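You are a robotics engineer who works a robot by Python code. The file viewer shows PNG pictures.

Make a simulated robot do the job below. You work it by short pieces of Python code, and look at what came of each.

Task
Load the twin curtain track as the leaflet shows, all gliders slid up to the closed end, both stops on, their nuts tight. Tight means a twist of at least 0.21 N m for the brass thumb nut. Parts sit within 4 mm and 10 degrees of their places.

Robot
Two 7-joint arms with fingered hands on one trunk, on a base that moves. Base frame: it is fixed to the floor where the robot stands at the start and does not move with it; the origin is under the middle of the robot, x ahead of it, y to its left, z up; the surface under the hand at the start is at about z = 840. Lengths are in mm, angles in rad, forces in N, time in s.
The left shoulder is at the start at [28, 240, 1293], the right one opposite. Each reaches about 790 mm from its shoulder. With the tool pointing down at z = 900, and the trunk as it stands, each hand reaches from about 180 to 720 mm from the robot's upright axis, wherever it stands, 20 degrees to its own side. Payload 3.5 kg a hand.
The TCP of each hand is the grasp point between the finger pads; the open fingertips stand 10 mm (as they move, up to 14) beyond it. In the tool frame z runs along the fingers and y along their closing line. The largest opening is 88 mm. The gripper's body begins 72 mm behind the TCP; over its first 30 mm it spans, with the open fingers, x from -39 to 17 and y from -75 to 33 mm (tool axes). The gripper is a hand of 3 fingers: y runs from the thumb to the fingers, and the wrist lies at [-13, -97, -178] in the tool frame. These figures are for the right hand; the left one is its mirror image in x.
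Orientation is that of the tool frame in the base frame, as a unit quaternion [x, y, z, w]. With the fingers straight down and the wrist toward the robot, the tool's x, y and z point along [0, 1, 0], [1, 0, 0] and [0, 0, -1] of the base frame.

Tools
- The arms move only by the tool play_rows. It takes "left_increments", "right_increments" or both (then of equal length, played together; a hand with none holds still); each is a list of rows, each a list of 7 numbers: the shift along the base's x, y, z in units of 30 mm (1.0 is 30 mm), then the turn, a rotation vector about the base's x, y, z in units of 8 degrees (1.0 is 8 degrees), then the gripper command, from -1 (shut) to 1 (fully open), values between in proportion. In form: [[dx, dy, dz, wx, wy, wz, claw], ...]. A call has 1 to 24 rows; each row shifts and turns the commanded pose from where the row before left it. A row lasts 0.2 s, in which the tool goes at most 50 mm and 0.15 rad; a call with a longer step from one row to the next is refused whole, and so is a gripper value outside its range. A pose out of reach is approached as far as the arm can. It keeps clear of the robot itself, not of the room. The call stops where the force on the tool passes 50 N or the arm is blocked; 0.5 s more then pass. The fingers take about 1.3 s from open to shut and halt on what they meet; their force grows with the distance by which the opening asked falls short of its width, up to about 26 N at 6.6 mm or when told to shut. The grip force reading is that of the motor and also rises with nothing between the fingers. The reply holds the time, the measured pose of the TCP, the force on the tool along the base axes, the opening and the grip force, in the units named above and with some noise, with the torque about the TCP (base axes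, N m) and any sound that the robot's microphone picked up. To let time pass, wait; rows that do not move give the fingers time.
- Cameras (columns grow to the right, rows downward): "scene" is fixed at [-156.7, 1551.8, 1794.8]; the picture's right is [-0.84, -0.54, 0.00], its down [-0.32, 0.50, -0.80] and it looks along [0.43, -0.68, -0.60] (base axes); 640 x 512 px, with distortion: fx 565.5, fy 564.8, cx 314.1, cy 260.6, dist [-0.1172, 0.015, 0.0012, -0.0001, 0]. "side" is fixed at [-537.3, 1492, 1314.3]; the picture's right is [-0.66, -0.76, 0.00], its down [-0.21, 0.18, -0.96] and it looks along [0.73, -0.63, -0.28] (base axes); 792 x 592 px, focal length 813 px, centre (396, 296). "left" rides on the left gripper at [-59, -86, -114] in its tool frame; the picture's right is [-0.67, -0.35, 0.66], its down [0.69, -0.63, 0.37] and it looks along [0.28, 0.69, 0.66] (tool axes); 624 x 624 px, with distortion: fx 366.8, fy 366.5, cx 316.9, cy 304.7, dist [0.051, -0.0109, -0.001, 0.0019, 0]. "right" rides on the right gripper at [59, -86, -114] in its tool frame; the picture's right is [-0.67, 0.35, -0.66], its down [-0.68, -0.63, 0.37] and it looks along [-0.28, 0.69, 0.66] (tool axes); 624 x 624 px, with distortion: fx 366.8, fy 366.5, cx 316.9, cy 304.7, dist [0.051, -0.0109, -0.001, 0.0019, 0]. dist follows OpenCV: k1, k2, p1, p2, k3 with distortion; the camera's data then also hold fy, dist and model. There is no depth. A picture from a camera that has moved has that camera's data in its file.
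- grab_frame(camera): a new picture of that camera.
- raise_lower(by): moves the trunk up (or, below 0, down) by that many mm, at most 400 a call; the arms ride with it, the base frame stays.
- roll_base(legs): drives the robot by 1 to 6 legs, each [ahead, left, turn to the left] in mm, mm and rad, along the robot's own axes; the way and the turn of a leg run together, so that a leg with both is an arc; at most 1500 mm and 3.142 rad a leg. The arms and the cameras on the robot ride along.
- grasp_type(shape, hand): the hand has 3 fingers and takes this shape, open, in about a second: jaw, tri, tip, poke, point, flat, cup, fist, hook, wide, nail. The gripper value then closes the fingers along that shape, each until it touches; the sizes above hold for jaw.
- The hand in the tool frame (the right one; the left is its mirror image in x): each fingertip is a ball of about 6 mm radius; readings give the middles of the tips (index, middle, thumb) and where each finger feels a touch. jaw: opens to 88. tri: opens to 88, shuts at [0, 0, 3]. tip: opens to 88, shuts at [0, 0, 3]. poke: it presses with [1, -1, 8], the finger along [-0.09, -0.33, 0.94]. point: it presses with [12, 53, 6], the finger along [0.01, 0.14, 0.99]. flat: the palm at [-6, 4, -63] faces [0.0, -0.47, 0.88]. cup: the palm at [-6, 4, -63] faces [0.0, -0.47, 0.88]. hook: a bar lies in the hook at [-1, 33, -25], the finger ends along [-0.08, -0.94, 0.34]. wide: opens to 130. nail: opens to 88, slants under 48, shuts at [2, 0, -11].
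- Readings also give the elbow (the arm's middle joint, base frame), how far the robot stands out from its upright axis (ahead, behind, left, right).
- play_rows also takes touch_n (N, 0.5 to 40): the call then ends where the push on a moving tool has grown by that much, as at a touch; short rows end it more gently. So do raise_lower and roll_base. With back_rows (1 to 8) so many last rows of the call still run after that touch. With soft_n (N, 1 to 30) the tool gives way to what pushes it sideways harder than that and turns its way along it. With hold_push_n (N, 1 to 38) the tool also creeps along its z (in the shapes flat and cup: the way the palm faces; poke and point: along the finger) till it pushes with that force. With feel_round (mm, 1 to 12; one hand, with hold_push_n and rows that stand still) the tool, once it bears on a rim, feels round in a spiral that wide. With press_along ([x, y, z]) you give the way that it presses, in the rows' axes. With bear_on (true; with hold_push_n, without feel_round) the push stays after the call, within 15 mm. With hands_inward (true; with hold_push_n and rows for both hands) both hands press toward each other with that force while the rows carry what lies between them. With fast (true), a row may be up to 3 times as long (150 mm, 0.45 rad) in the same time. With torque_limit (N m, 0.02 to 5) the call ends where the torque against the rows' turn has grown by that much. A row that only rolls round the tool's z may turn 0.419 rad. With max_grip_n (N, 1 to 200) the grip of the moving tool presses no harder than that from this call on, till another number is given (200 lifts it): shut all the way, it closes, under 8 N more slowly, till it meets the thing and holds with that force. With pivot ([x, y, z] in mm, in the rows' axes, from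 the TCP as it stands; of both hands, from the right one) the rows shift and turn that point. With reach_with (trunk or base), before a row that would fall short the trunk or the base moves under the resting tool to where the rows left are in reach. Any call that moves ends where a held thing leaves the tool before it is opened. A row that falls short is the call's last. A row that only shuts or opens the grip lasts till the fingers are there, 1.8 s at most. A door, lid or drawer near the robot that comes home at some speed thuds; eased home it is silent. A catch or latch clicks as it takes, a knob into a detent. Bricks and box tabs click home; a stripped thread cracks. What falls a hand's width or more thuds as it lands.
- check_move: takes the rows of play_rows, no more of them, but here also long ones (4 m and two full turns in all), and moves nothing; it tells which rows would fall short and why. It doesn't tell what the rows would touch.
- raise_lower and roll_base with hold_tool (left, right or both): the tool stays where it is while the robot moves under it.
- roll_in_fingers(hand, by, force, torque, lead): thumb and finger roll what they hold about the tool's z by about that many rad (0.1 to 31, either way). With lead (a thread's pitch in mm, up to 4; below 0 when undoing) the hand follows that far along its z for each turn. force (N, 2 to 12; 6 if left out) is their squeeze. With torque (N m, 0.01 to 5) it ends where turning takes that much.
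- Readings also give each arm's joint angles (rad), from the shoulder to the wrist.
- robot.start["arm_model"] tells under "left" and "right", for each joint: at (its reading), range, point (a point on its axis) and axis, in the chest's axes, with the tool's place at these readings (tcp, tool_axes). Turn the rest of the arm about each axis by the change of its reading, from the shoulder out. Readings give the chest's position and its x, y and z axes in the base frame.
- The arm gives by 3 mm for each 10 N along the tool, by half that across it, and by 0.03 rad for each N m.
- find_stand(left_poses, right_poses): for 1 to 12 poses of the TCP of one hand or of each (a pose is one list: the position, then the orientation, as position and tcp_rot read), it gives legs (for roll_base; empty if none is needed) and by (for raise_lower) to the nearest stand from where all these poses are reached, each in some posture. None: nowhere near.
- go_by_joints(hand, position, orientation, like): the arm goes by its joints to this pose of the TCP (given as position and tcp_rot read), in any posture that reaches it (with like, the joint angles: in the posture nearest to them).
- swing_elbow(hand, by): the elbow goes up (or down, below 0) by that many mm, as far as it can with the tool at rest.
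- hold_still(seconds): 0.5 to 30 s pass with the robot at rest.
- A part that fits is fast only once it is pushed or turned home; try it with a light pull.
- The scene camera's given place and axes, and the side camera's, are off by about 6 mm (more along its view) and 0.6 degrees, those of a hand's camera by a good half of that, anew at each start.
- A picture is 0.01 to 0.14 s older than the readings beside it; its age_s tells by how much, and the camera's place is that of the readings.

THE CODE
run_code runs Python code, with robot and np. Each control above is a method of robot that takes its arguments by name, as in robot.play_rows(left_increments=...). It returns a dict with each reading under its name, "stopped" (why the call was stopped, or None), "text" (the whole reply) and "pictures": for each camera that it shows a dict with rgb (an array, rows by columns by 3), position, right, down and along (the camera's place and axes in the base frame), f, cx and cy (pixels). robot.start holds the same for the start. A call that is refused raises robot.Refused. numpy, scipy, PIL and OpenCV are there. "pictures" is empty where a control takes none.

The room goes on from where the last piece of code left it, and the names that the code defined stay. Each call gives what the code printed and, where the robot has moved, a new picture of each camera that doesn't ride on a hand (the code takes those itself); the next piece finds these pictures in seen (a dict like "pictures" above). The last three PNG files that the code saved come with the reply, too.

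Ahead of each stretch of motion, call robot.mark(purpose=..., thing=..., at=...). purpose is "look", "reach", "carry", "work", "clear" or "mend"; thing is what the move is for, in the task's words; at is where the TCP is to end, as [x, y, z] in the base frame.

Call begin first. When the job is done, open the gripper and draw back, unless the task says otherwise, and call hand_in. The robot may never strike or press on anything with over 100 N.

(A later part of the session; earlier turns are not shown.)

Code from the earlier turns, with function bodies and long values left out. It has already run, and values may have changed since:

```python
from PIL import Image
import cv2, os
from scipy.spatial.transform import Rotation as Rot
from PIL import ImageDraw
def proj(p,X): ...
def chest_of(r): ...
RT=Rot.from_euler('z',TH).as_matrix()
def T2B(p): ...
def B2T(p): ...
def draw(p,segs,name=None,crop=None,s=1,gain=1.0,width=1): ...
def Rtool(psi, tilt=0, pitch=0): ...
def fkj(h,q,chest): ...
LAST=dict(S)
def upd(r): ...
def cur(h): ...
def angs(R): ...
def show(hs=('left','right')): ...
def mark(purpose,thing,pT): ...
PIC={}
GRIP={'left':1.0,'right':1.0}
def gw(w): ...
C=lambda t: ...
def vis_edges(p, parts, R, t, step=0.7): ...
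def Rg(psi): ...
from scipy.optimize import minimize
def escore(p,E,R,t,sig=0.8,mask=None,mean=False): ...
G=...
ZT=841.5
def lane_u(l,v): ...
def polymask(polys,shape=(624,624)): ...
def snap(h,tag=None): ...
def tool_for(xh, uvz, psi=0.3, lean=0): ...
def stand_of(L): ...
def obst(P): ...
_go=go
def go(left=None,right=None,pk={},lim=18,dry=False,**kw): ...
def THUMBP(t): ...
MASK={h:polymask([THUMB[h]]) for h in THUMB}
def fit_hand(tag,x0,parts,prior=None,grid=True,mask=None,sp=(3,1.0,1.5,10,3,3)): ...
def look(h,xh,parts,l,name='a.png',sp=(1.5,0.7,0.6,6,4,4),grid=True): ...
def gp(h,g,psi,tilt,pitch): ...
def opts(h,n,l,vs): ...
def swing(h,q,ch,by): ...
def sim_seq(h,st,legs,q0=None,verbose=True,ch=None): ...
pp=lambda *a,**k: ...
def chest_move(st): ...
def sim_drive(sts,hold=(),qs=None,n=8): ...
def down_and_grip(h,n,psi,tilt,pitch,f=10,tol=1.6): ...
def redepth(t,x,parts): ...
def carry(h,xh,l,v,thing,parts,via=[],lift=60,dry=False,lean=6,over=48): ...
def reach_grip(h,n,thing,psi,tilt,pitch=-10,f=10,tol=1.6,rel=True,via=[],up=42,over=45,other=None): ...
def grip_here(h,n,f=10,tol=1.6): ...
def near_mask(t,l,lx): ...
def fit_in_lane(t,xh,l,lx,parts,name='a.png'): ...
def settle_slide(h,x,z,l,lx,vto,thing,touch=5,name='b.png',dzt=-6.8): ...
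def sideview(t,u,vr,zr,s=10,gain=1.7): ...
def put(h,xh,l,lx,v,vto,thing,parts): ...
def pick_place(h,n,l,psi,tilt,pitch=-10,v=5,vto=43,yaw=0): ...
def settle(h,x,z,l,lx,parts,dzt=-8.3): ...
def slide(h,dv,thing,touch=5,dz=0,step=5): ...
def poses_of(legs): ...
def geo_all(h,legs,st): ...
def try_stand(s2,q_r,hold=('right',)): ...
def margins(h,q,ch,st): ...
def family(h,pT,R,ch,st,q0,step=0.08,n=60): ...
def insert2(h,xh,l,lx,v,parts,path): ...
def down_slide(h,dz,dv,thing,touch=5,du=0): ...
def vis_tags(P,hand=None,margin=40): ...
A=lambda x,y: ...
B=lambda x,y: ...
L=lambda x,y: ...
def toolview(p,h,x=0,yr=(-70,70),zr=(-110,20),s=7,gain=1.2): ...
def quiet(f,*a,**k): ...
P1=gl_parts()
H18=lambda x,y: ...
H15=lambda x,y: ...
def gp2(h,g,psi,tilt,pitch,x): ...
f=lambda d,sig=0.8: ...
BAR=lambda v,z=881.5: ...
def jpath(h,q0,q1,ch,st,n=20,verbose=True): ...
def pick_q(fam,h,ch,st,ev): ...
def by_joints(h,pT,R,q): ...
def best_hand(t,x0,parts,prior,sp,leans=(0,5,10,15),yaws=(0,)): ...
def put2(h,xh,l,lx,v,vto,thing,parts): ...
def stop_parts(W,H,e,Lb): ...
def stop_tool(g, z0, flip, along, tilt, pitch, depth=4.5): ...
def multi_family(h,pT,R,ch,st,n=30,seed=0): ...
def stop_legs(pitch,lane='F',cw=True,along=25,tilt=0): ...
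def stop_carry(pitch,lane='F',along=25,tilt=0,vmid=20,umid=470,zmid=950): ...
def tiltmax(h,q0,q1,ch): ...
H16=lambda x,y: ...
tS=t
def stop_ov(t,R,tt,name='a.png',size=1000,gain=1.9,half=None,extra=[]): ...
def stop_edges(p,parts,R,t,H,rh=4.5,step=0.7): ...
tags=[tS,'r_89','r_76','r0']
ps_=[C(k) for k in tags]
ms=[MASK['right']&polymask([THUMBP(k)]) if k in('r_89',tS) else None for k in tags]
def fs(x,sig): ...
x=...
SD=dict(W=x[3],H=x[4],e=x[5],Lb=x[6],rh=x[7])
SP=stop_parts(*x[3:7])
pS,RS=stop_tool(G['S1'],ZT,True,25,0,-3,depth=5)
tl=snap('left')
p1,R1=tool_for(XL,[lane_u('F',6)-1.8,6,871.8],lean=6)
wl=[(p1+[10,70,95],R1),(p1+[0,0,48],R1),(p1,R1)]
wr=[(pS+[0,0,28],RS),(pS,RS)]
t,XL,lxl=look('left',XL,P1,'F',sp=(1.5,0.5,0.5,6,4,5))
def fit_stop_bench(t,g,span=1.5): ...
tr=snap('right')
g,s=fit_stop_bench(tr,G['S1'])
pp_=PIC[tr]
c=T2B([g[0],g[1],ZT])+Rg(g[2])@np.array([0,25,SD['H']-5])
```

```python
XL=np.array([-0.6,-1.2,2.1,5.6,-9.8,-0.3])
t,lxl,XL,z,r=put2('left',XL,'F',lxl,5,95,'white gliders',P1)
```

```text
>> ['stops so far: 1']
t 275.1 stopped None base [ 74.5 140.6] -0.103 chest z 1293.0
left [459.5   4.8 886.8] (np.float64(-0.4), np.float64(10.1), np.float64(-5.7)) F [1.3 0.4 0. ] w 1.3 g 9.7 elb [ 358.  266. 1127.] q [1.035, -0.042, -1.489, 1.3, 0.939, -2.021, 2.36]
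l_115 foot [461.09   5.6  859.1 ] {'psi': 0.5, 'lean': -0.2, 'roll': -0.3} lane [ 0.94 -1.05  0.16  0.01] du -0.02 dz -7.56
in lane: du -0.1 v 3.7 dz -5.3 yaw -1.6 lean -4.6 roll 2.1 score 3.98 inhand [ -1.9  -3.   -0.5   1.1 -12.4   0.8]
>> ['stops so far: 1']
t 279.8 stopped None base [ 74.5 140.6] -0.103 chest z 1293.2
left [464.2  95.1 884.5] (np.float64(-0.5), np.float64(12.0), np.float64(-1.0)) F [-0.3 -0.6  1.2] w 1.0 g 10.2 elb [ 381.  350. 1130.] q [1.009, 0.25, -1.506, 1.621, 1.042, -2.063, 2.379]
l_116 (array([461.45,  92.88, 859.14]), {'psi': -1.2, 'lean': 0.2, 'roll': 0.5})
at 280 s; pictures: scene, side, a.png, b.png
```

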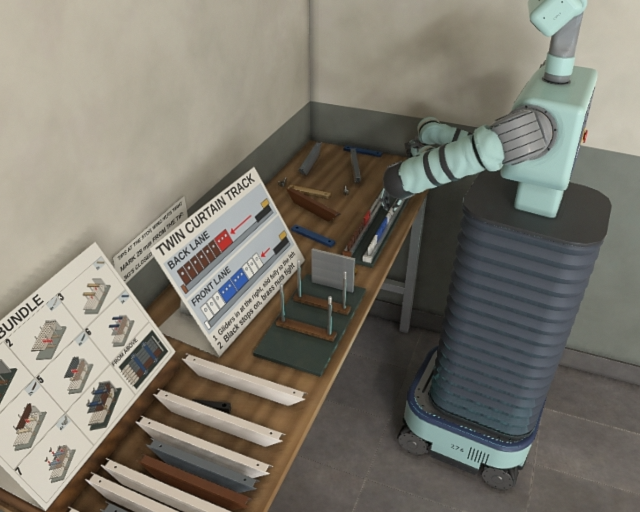

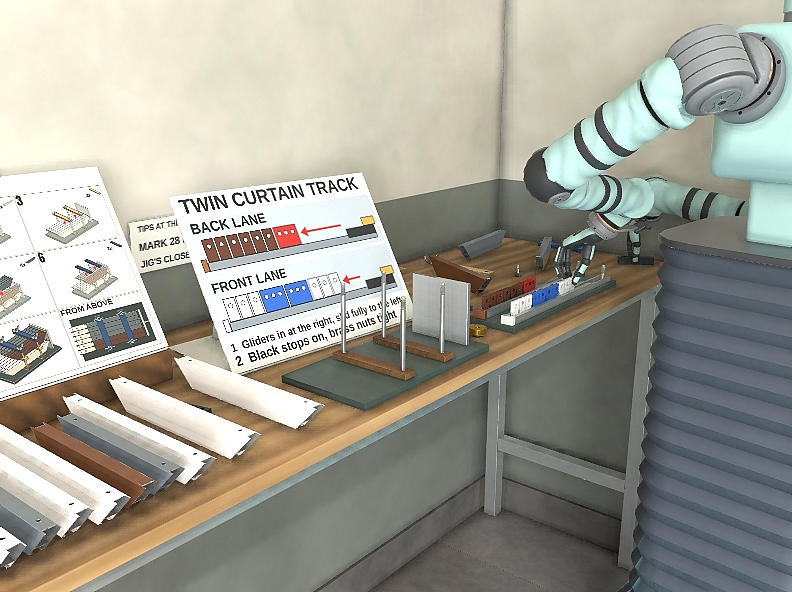

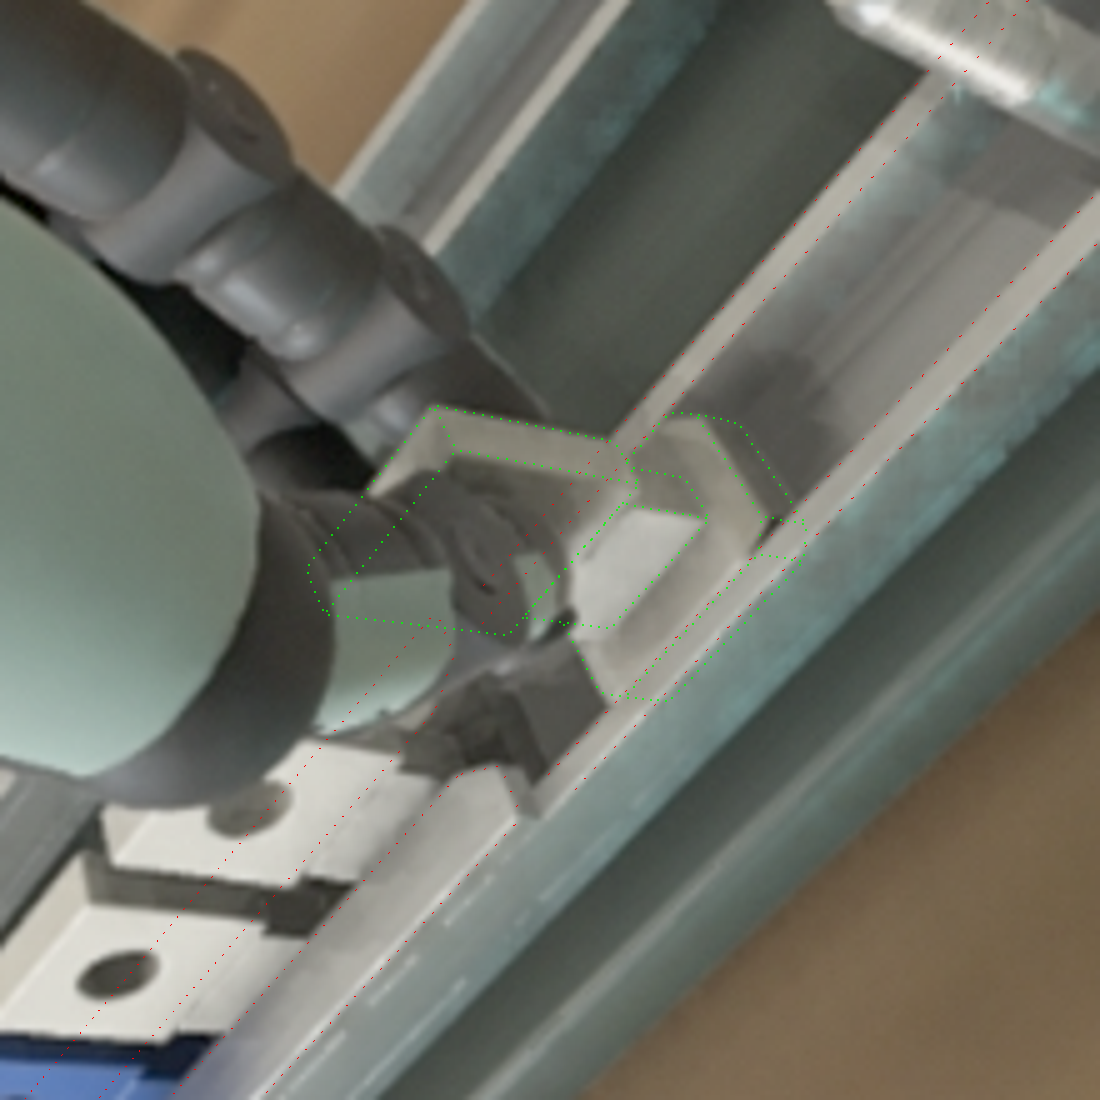

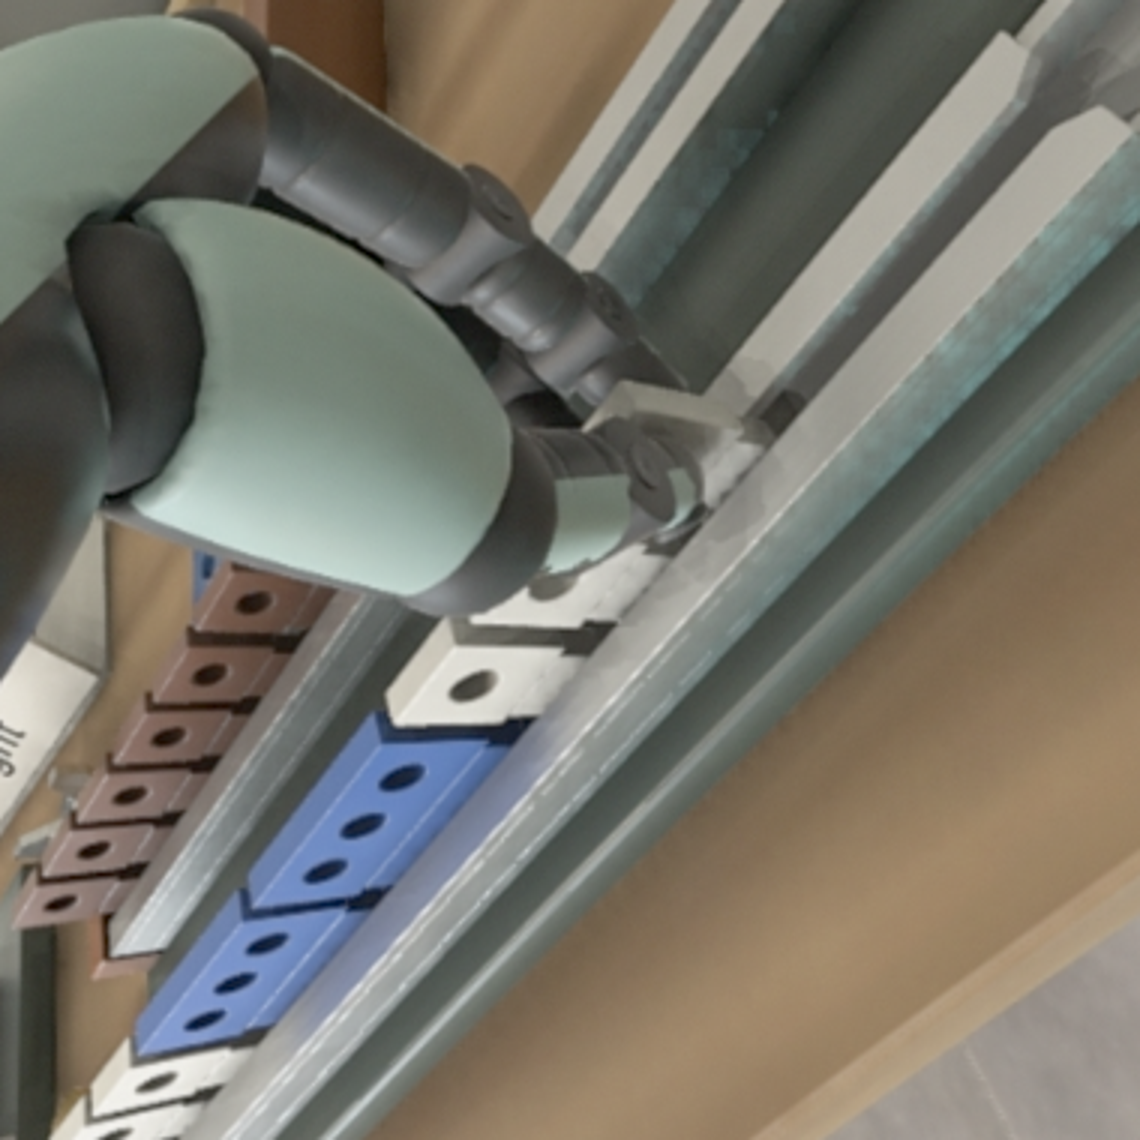

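```python
def lane_view(t,l,du=0,vr=(60,360),zr=(850,905),s=5.5,gain=1.3,dv=0):
    p=C(t); vs=vr[1]-np.arange(int((vr[1]-vr[0])*s))/s; zs=zr[1]-np.arange(int((zr[1]-zr[0])*s))/s; V,Z=np.meshgrid(vs,zs)
    uv=proj(p,T2B(np.stack([lane_u(l,V)+du,V+dv,Z],-1))).astype(np.float32); a=cv2.remap(p['rgb'],uv[...,0],uv[...,1],cv2.INTER_CUBIC)
    im=Image.fromarray((255*(a/255.)**(1/gain)).astype(np.uint8)); d=ImageDraw.Draw(im,'RGBA')
    for v in range(vr[0],vr[1],10): d.line([((vr[1]-v)*s,0),((vr[1]-v)*s,im.height)],fill=(0,255,255,60)); d.text(((vr[1]-v)*s+2,2),str(v),fill=(255,0,0,255))
    return im
a=lane_view(t,'F',-2.3+1); b=lane_view(t,'B',-2.3+1)
im=Image.new('RGB',(a.width,2*a.height)); im.paste(b,(0,0)); im.paste(a,(0,a.height)); im.save('a.png')
draw(seen['side'],[],'b.png',(470,265,600,340),11,1.0); draw(seen['scene'],[],'c.png',(335,195,405,275),12,1.0)
```

```text
at 280 s; pictures: a.png, b.png, c.png
```

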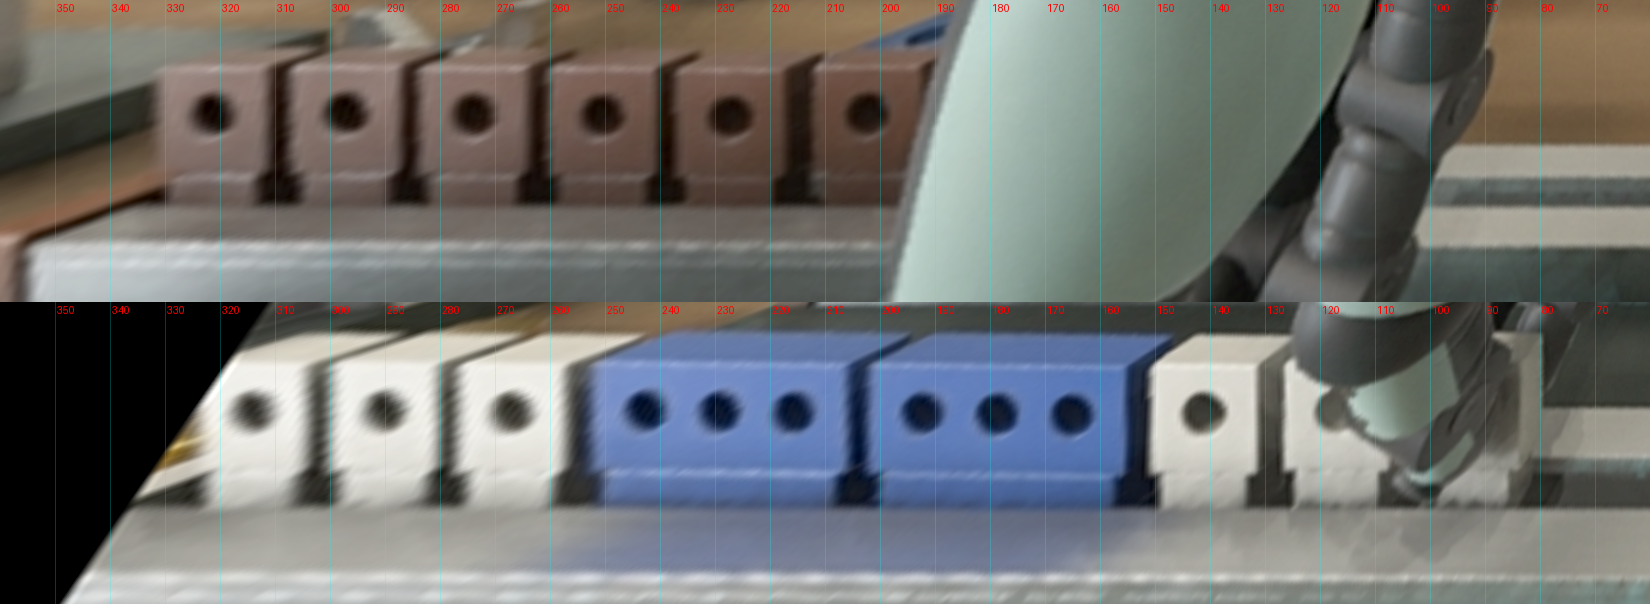

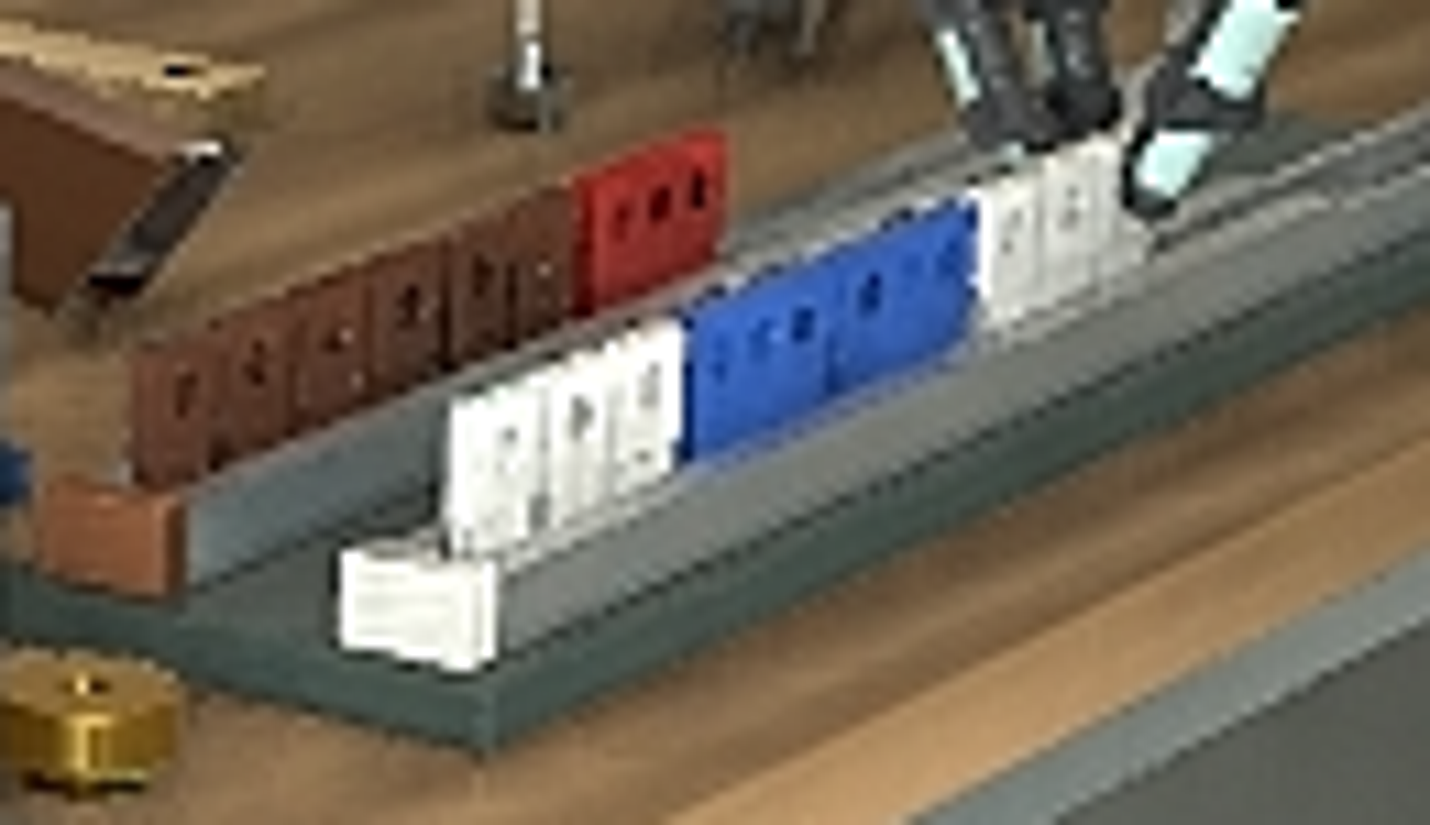

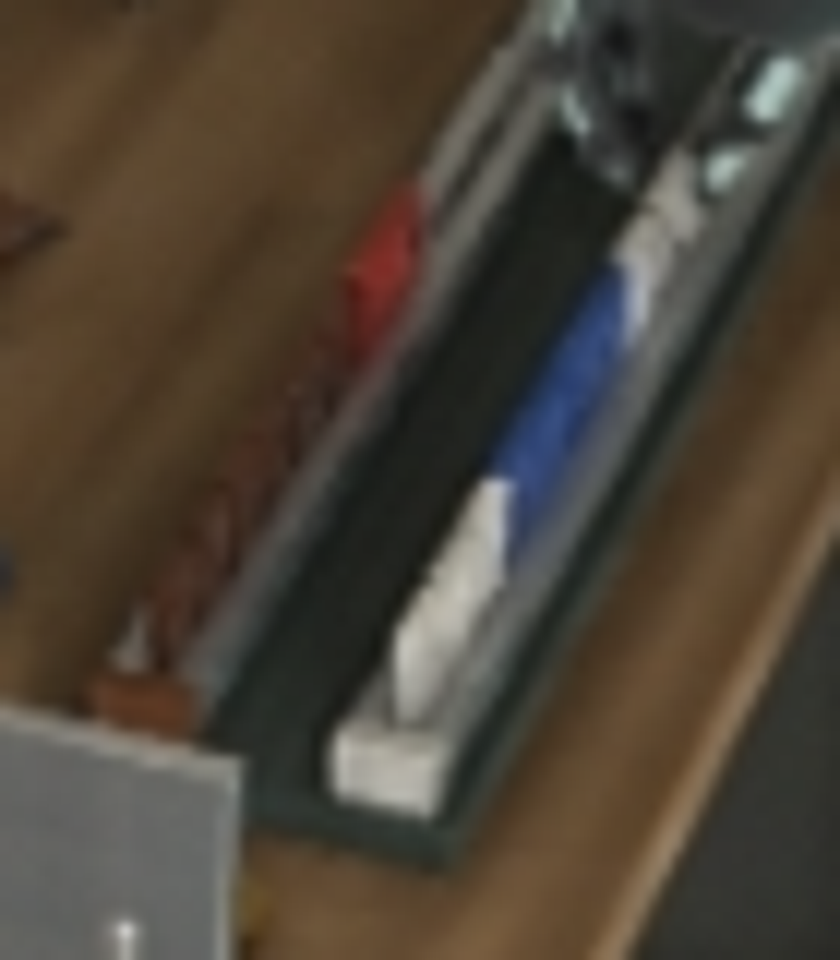

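```python
t,r=slide('left',10.5,'white gliders',touch=2.5,step=1.5)
a=lane_view(t,'F',-2.3+1); b=lane_view(t,'B',-2.3+1)
im=Image.new('RGB',(a.width,2*a.height)); im.paste(b,(0,0)); im.paste(a,(0,a.height)); im.save('a.png')
```

```text
>> ['stops so far: 1']
t 281.7 stopped stopped in row 6 (left hand): the force on the tool changed by as much as was asked; the commanded pose now lies on the row's line, as far along as the tool got base [ 74.5 140.6] -0.103 chest z 1293.2
left [463.9 101.5 886.1] (np.float64(-0.5), np.float64(12.0), np.float64(-1.0)) F [-0.8 -1.5  1.1] w 1.2 g 10.0 elb [ 382.  357. 1131.] q [1.002, 0.271, -1.506, 1.646, 1.04, -2.068, 2.381]
at 282 s; pictures: scene, side, b.png, a.png
```

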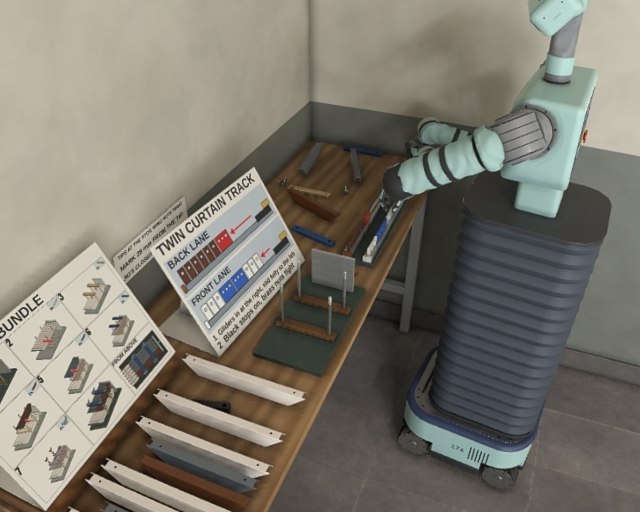

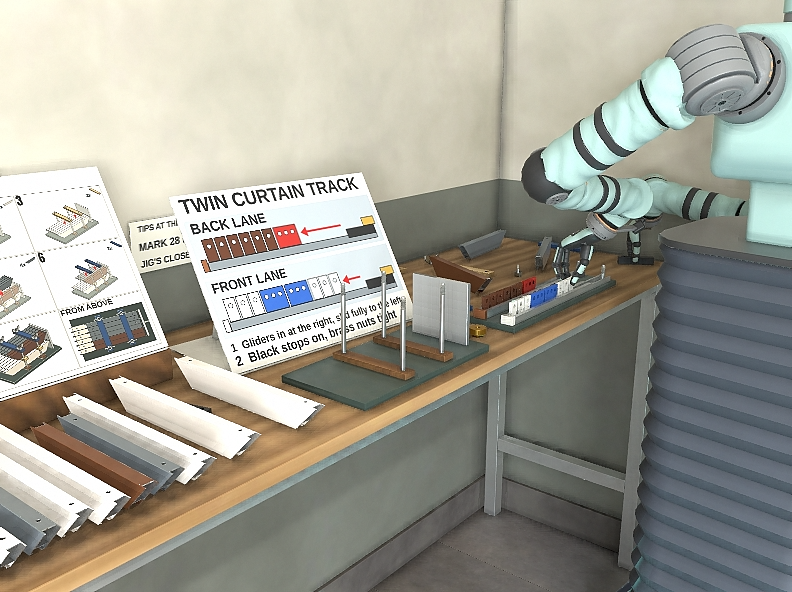

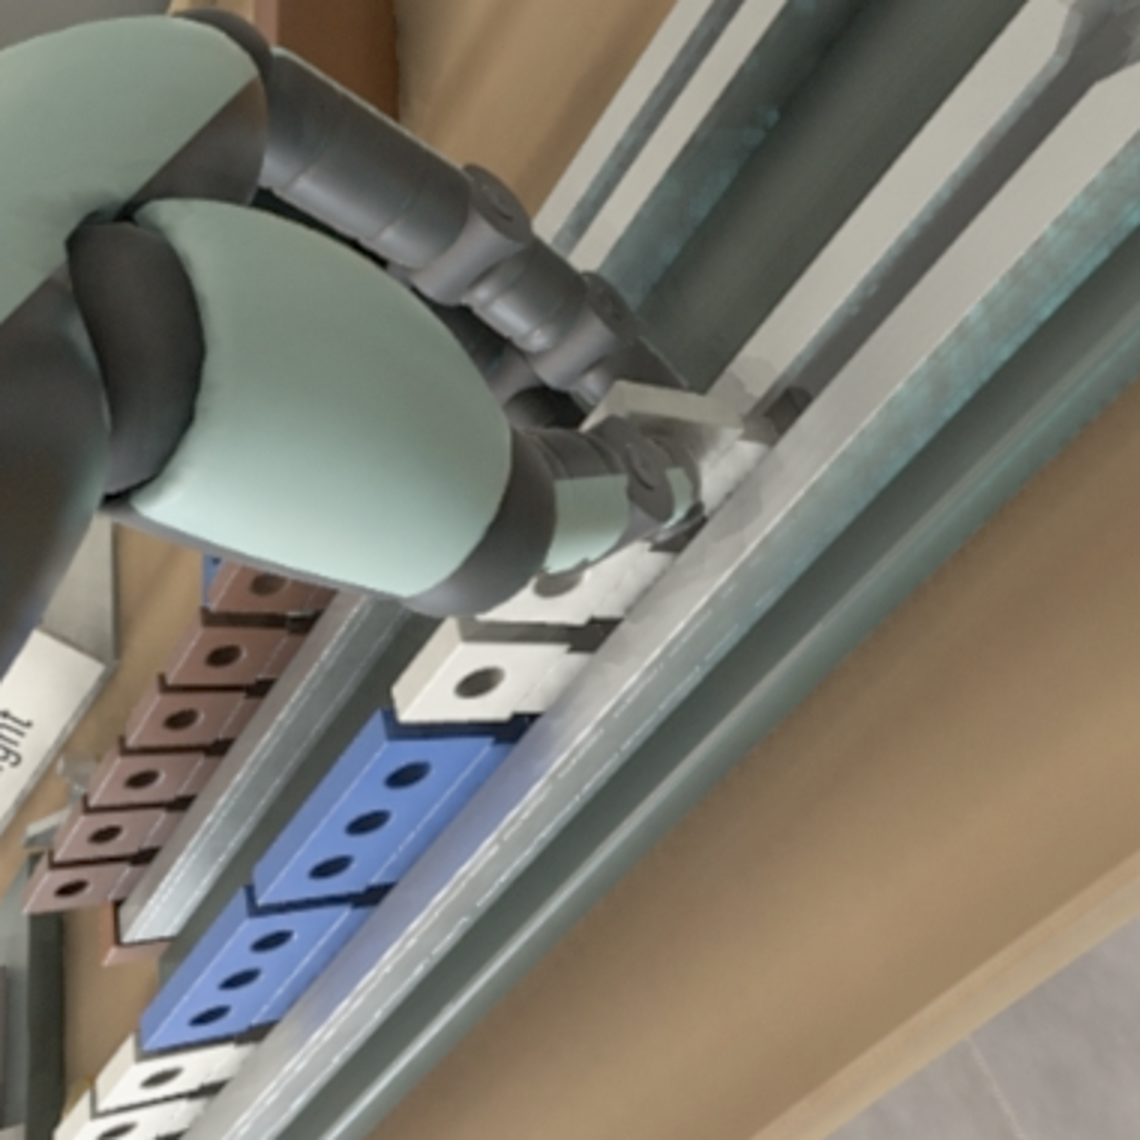

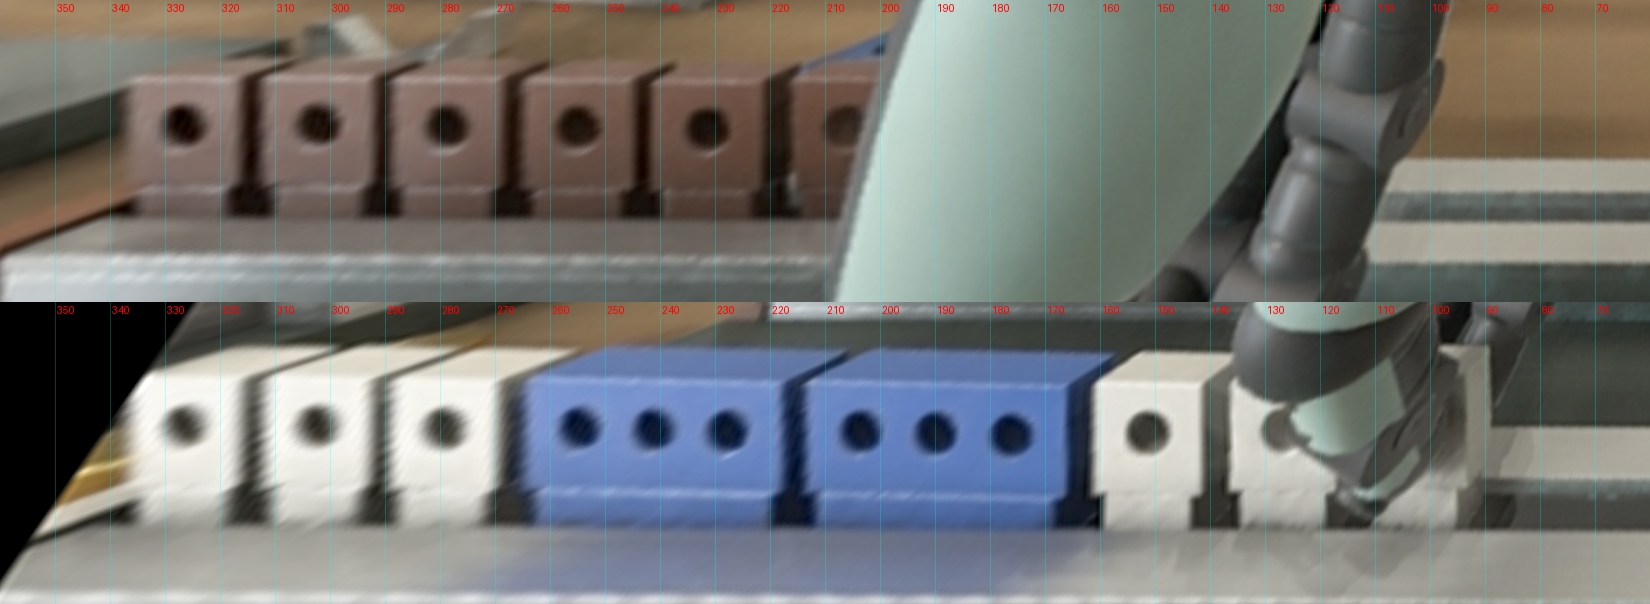

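```python
mark('reach','black stop',B2T(cur('right')[0]))
r=upd(robot.play_rows(left_increments=[[0,0,0,0,0,0,gw(22)]],right_increments=[[0,0,0,0,0,0,-1]],max_grip_n=14)); GRIP['left']=gw(22); GRIP['right']=-1.; show()
print(LAST['right_fingertips'],LAST.get('right_touch'))
def stop_T(x,flip,along=25,depth=5):
    # x: grip point in the tool frame and turns about tool x,y,z (deg) -> stop frame in the tool frame
    R0=np.array([[0,1,0],[1,0,0],[0,0,-1.]]).T
    if flip: R0=R0@np.diag([-1,-1,1.])
    Rl=Rot.from_rotvec(np.radians(x[3:6])).as_matrix()@R0
    return Rl,np.array(x[:3])-Rl@np.array([0,along,SD['H']-depth])
def stop_W(p,x,flip):
    Rl,tl_=stop_T(x,flip); return p['R']@Rl,p['tcp']+p['R']@tl_
def fit_stop_hand(t,x0,flip,sp=(2,0.5,0.7,6,4,4),prior=None,mask=None):
    p=C(t); m=MASK[p['hand']]&polymask([THUMBP(t)]) if mask is None else mask; x=np.array(x0,float); prior=x.copy() if prior is None else np.array(prior,float); sp=np.array(sp,float); res=[]
    E=stop_edges(p,SP,*stop_W(p,x,flip),SD['H'],SD['rh'],0.5); f0=lambda x,sig,E:-escore(p,E,*stop_W(p,x,flip),sig,m,True)+0.006*(((x-prior)/sp)**2).sum()
    cand=sorted([x+[a,b,0,c,d,e] for a in (-1,0,1) for b in (-1.5,0,1.5) for c in (-6,-3,0,3,6) for d in (-3,0,3) for e in (-3,0,3)],key=lambda x:f0(x,1.8,E))
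    for x in [x]+cand[:3]:
        for sig in (1.5,0.8):
            E=stop_edges(p,SP,*stop_W(p,x,flip),SD['H'],SD['rh'],0.5)
            x=minimize(f0,x,args=(sig,E),method='Nelder-Mead',options=dict(initial_simplex=np.vstack([x,x+np.diag([.5,.5,.5,1.5,1,1])]),xatol=0.02,fatol=2e-4,maxfev=900)).x
        res.append((x,-f0(x,0.8,E)))
    return max(res,key=lambda r:r[1])
def stop_now(t,x,flip):
    R,tt=stop_W(PIC[t],x,flip); M=RT.T@R
    return B2T(tt).round(2),dict(psi=round(float(np.degrees(np.arctan2(M[1,0],M[0,0]))),1),lean=round(float(np.degrees(np.arcsin(M[0,2]))),1),roll=round(float(np.degrees(np.arcsin(M[1,2]))),1))
t=snap('right'); XS,s=fit_stop_hand(t,[0.2,-1.5,2.8,3,0,0],True,sp=(2,1,0.7,6,4,4)); print(XS.round(1),s,stop_now(t,XS,True)); stop_ov(t,*stop_W(C(t),XS,True))
```

```text
t 283.2 stopped None base [ 74.5 140.6] -0.103 chest z 1293.2
left [464.1 102.  885.6] (np.float64(-0.5), np.float64(12.0), np.float64(-1.0)) F [0.1 0.3 0.1] w 22.4 g 0.0 elb [ 382.  357. 1131.] q [1.002, 0.271, -1.506, 1.646, 1.038, -2.068, 2.381]
right [ 494.8 -289.8  855.2] (np.float64(-56.9), np.float64(-0.1), np.float64(-3.2)) F [-0.4  0.5  0. ] w 11.1 g 13.9 elb [ 138. -198. 1015.] q [0.183, 0.316, -0.051, 1.588, 0.209, -1.599, 1.499]
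[[5.6, 10.0, 2.8], [-10.0, 10.0, 3.3], [0.2, -13.2, 2.5]] [[5.3, 7.6, 3.2], [-9.6, 6.4, 3.3], [-0.1, -8.6, 2.7]]
[-0.2 -2.7  2.8  3.4  0.3  0.1] 4.622490976395688 (array([ 513.58, -274.26,  841.2 ]), {'psi': 123.2, 'lean': -0.2, 'roll': -0.2})
at 283 s; pictures: scene, side, a.png
```

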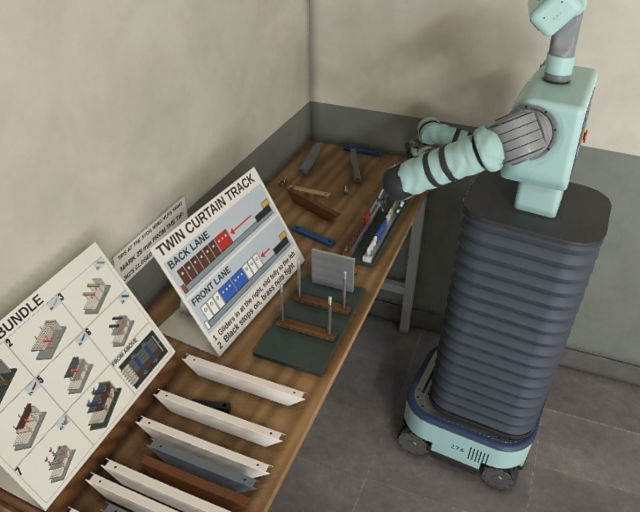

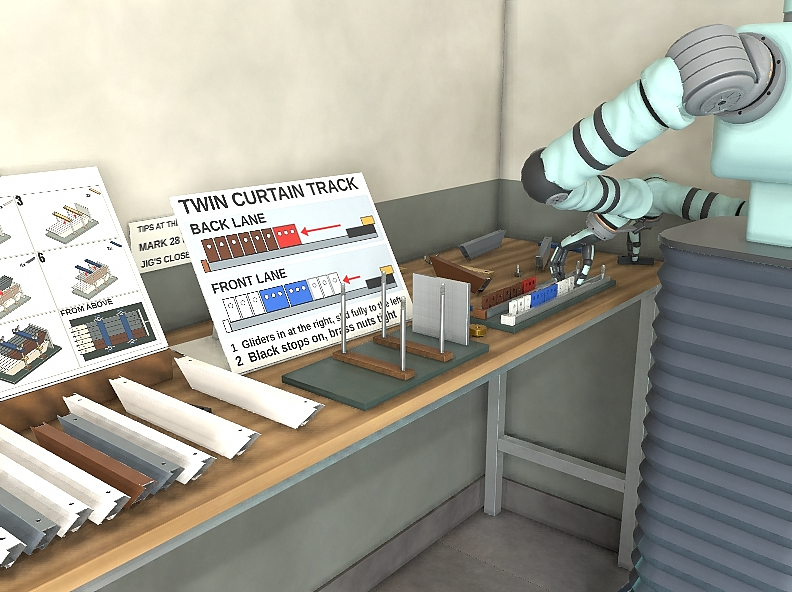

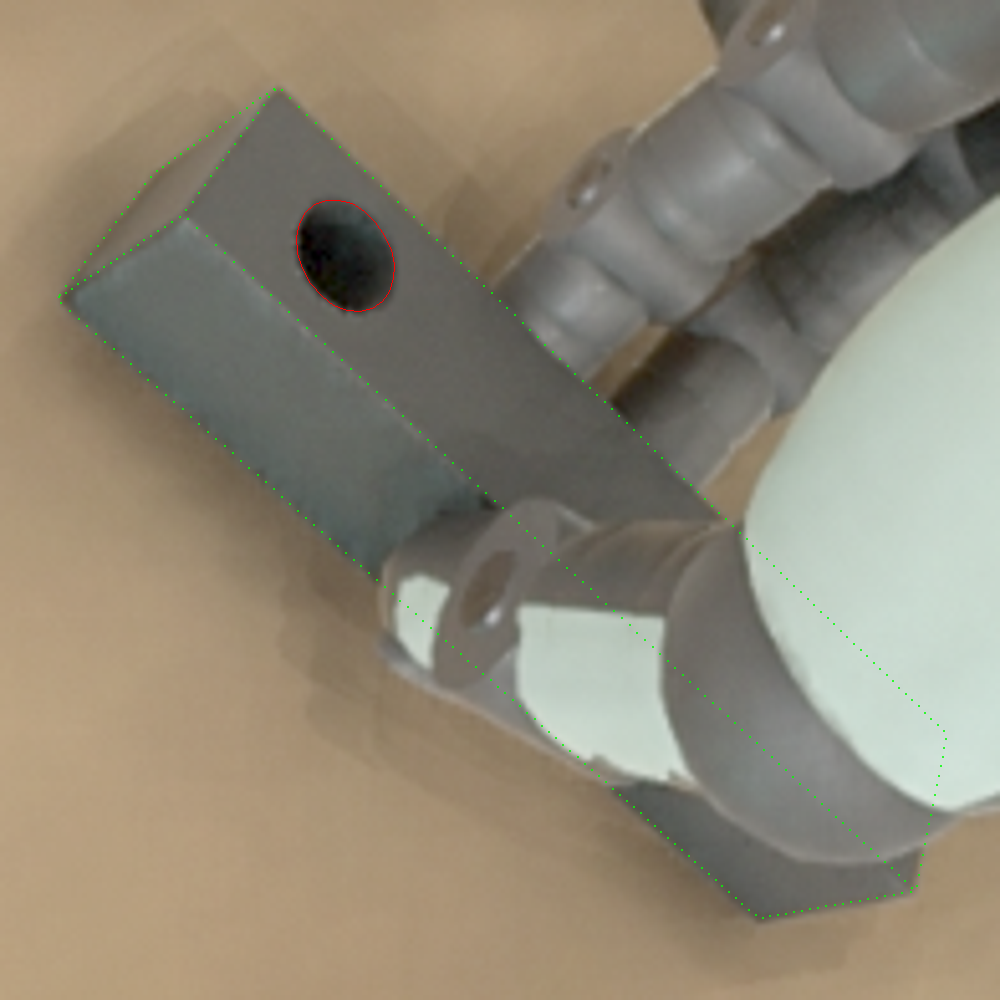

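```python
def stop_tool_for(x,flip,uvz,psi=0.3,lean=0,roll=0):
    Rl,tl_=stop_T(x,flip); Rw=Rg(psi)@Rot.from_euler('yx',[lean,-roll],degrees=True).as_matrix(); R=Rw@Rl.T
    return B2T(T2B(uvz)-R@tl_),R
def stop_sweep(h,x,flip,q0,q1,ch):
    Rl,tl_=stop_T(x,flip); V=SP[0][0]@Rl.T+tl_; out=[]
    for s in np.linspace(0,1,31):
        p,R,_,_=fkj(h,q0+(q1-q0)*s,ch); out.append(B2T(p+V@R.T))
    out=np.vstack(out); return out.min(0).round(),out.max(0).round()
p0,R0=cur('right'); p0=B2T(p0); st=stand_of(LAST); ch=chest_of(LAST)
p2,R2=stop_tool_for(XS,True,[lane_u('F',-49.1),-49.1,858.2]); print(p2,angs(R2))
liftS=[(p0+[0,3,35],R0),(np.array([490,-200,975.]),Rtool(-42,0,-3))]
E,W,qA=sim_seq('right',st,[('up',liftS)],ch=ch)
famB=multi_family('right',p2+[0,0,85],R2,ch,st); good=[q for q in famB if abs(q[5])<2.2 and q[4]>0 and min(margins('right',q,ch,st)[0].values())>40]
for q in good[::max(1,len(good)//8)]:
    W,ps=jpath('right',qA,q,ch,st,verbose=False); E,W2,q2=sim_seq('right',st,[('down',[(p2,R2)])],q0=q,ch=ch,verbose=False)
    print(q.round(2),margins('right',q,ch,st)[1][3].round(),{k:int(v) for k,v in W.items() if v<80},stop_sweep('right',XS,True,qA,q,ch),round(tiltmax('right',qA,q,ch)),'down',round(E,1),q2.round(2))
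```

```text
[457.76829315 -24.33447593 873.90766003] (np.float64(-179.6), np.float64(-0.3), np.float64(-3.4))
   up err 0.0 {'wall': 47, 'col': 65} [ 153. -159. 1007.] [ 0.22  0.17 -0.05  2.01  0.4  -2.03  1.34]
[ 1.26  0.52 -1.45  1.2   2.69 -2.16 -1.6 ] [ 363. -194. 1225.] {'col': 65} (array([ 436., -238.,  908.]), array([546.,  54., 979.])) 29 down 0.0 [ 1.11  0.36 -1.43  0.92  2.49 -2.11 -1.79]
[ 1.28  0.53 -1.5   1.2   2.7  -2.12 -1.63] [ 365. -192. 1232.] {'col': 65} (array([ 434., -238.,  907.]), array([546.,  59., 979.])) 29 down 0.0 [ 1.14  0.36 -1.48  0.92  2.52 -2.07 -1.82]
[ 1.31  0.53 -1.55  1.2   2.72 -2.08 -1.67] [ 368. -191. 1239.] {'col': 65} (array([ 432., -238.,  906.]), array([547.,  64., 980.])) 29 down 0.0 [ 1.16  0.37 -1.54  0.92  2.55 -2.03 -1.85]
[ 1.34  0.53 -1.59  1.2   2.73 -2.04 -1.71] [ 370. -189. 1246.] {'col': 65} (array([ 430., -238.,  905.]), array([547.,  70., 981.])) 28 down 0.0 [ 1.19  0.37 -1.59  0.92  2.58 -1.99 -1.87]
[ 1.37  0.53 -1.64  1.2   2.75 -2.   -1.74] [ 372. -187. 1253.] {'col': 65} (array([ 428., -238.,  904.]), array([548.,  76., 982.])) 28 down 0.0 [ 1.21  0.37 -1.64  0.92  2.61 -1.95 -1.9 ]
[ 1.39  0.52 -1.69  1.2   2.77 -1.96 -1.78] [ 374. -184. 1259.] {'col': 65} (array([ 425., -238.,  902.]), array([548.,  83., 983.])) 28 down 0.0 [ 1.23  0.36 -1.7   0.92  2.64 -1.92 -1.93]
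[ 1.42  0.52 -1.74  1.2   2.8  -1.93 -1.81] [ 376. -181. 1266.] {'col': 65} (array([ 421., -238.,  901.]), array([548.,  89., 984.])) 27 down 0.0 [ 1.26  0.36 -1.75  0.92  2.67 -1.89 -1.96]
[ 1.45  0.51 -1.79  1.2   2.82 -1.89 -1.85] [ 378. -178. 1273.] {'col': 65} (array([ 417., -238.,  899.]), array([548.,  96., 985.])) 27 down 0.0 [ 1.28  0.35 -1.8   0.92  2.71 -1.85 -1.99]
[ 1.48  0.51 -1.84  1.2   2.85 -1.86 -1.89] [ 379. -174. 1279.] {'col': 65} (array([ 413., -238.,  897.]), array([548., 103., 986.])) 27 down 0.0 [ 1.3   0.35 -1.85  0.92  2.75 -1.82 -2.02]
[ 1.49  0.5  -1.87  1.2   2.86 -1.83 -1.91] [ 380. -171. 1283.] {'col': 65} (array([ 411., -238.,  896.]), array([548., 107., 987.])) 26 down 0.0 [ 1.32  0.34 -1.89  0.92  2.77 -1.81 -2.04]
at 283 s; pictures: none, as the robot has not moved
```

```python
pl0=B2T(cur('left')[0])
wl=[(pl0+[0,0,38],None),(pl0+[5,40,90],None),(np.array([510,380,1035.]),Rtool(-25,0,-5))]
wr=[(p0+[0,3,35],None),(np.array([490,-200,985.]),Rtool(-42,0,-3))]
go(left=wl,right=wr,pk=dict(blend=14),dry=True)
mark('carry','black stop',[490,-200,985]); r=_go(wl,wr,dict(blend=14))
tl=snap('left'); tl9=tl; draw(C(tl),[],'b.png',None,1.6,1.2)
t=snap('right'); XS,s=fit_stop_hand(t,XS,True,sp=(1.5,0.6,0.6,6,4,4)); print(XS.round(1),s,stop_now(t,XS,True)); stop_ov(t,*stop_W(C(t),XS,True))
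```

```text
guard left err 0.1 {'bench': 87} elb [ 253.  647. 1319.] q [ 0.87  1.58 -1.23  2.25  0.9  -0.75  1.21]
 guard right err 0.1 {'wall': 31, 'bench': 51, 'col': 62} elb [ 158. -155. 1008.] q [ 0.23  0.16 -0.03  2.03  0.42 -2.08  1.34]
 rows 11
>> ["left joints allow a turn about the tool's z of: [0.175, -1.222]", "right joints allow a turn about the tool's z of: [0.873, -5.585]", 'stops so far: 1']
t 286.5 stopped None base [ 74.5 140.6] -0.103 chest z 1292.4
left [ 508.4  380.2 1033.1] (np.float64(-25.3), np.float64(0.1), np.float64(-5.4)) F [-0.   0.4  0.5] w 22.7 g 0.1 elb [ 249.  650. 1317.] q [0.834, 1.58, -1.189, 2.264, 0.899, -0.759, 1.215]
right [ 490.3 -199.5  985.3] (np.float64(-42.3), np.float64(0.1), np.float64(-3.2)) F [-0.8 -0.2 -0.3] w 11.2 g 13.9 elb [ 159. -166. 1010.] q [0.237, 0.195, -0.049, 2.035, 0.459, -2.101, 1.388]
[-0.2 -2.9  2.7  2.3 -0.6  0.6] 4.993651594463058 (array([ 506.5 , -179.96,  970.71]), {'psi': 137.0, 'lean': -0.3, 'roll': 0.9})
at 287 s; pictures: scene, side, b.png, a.png
```

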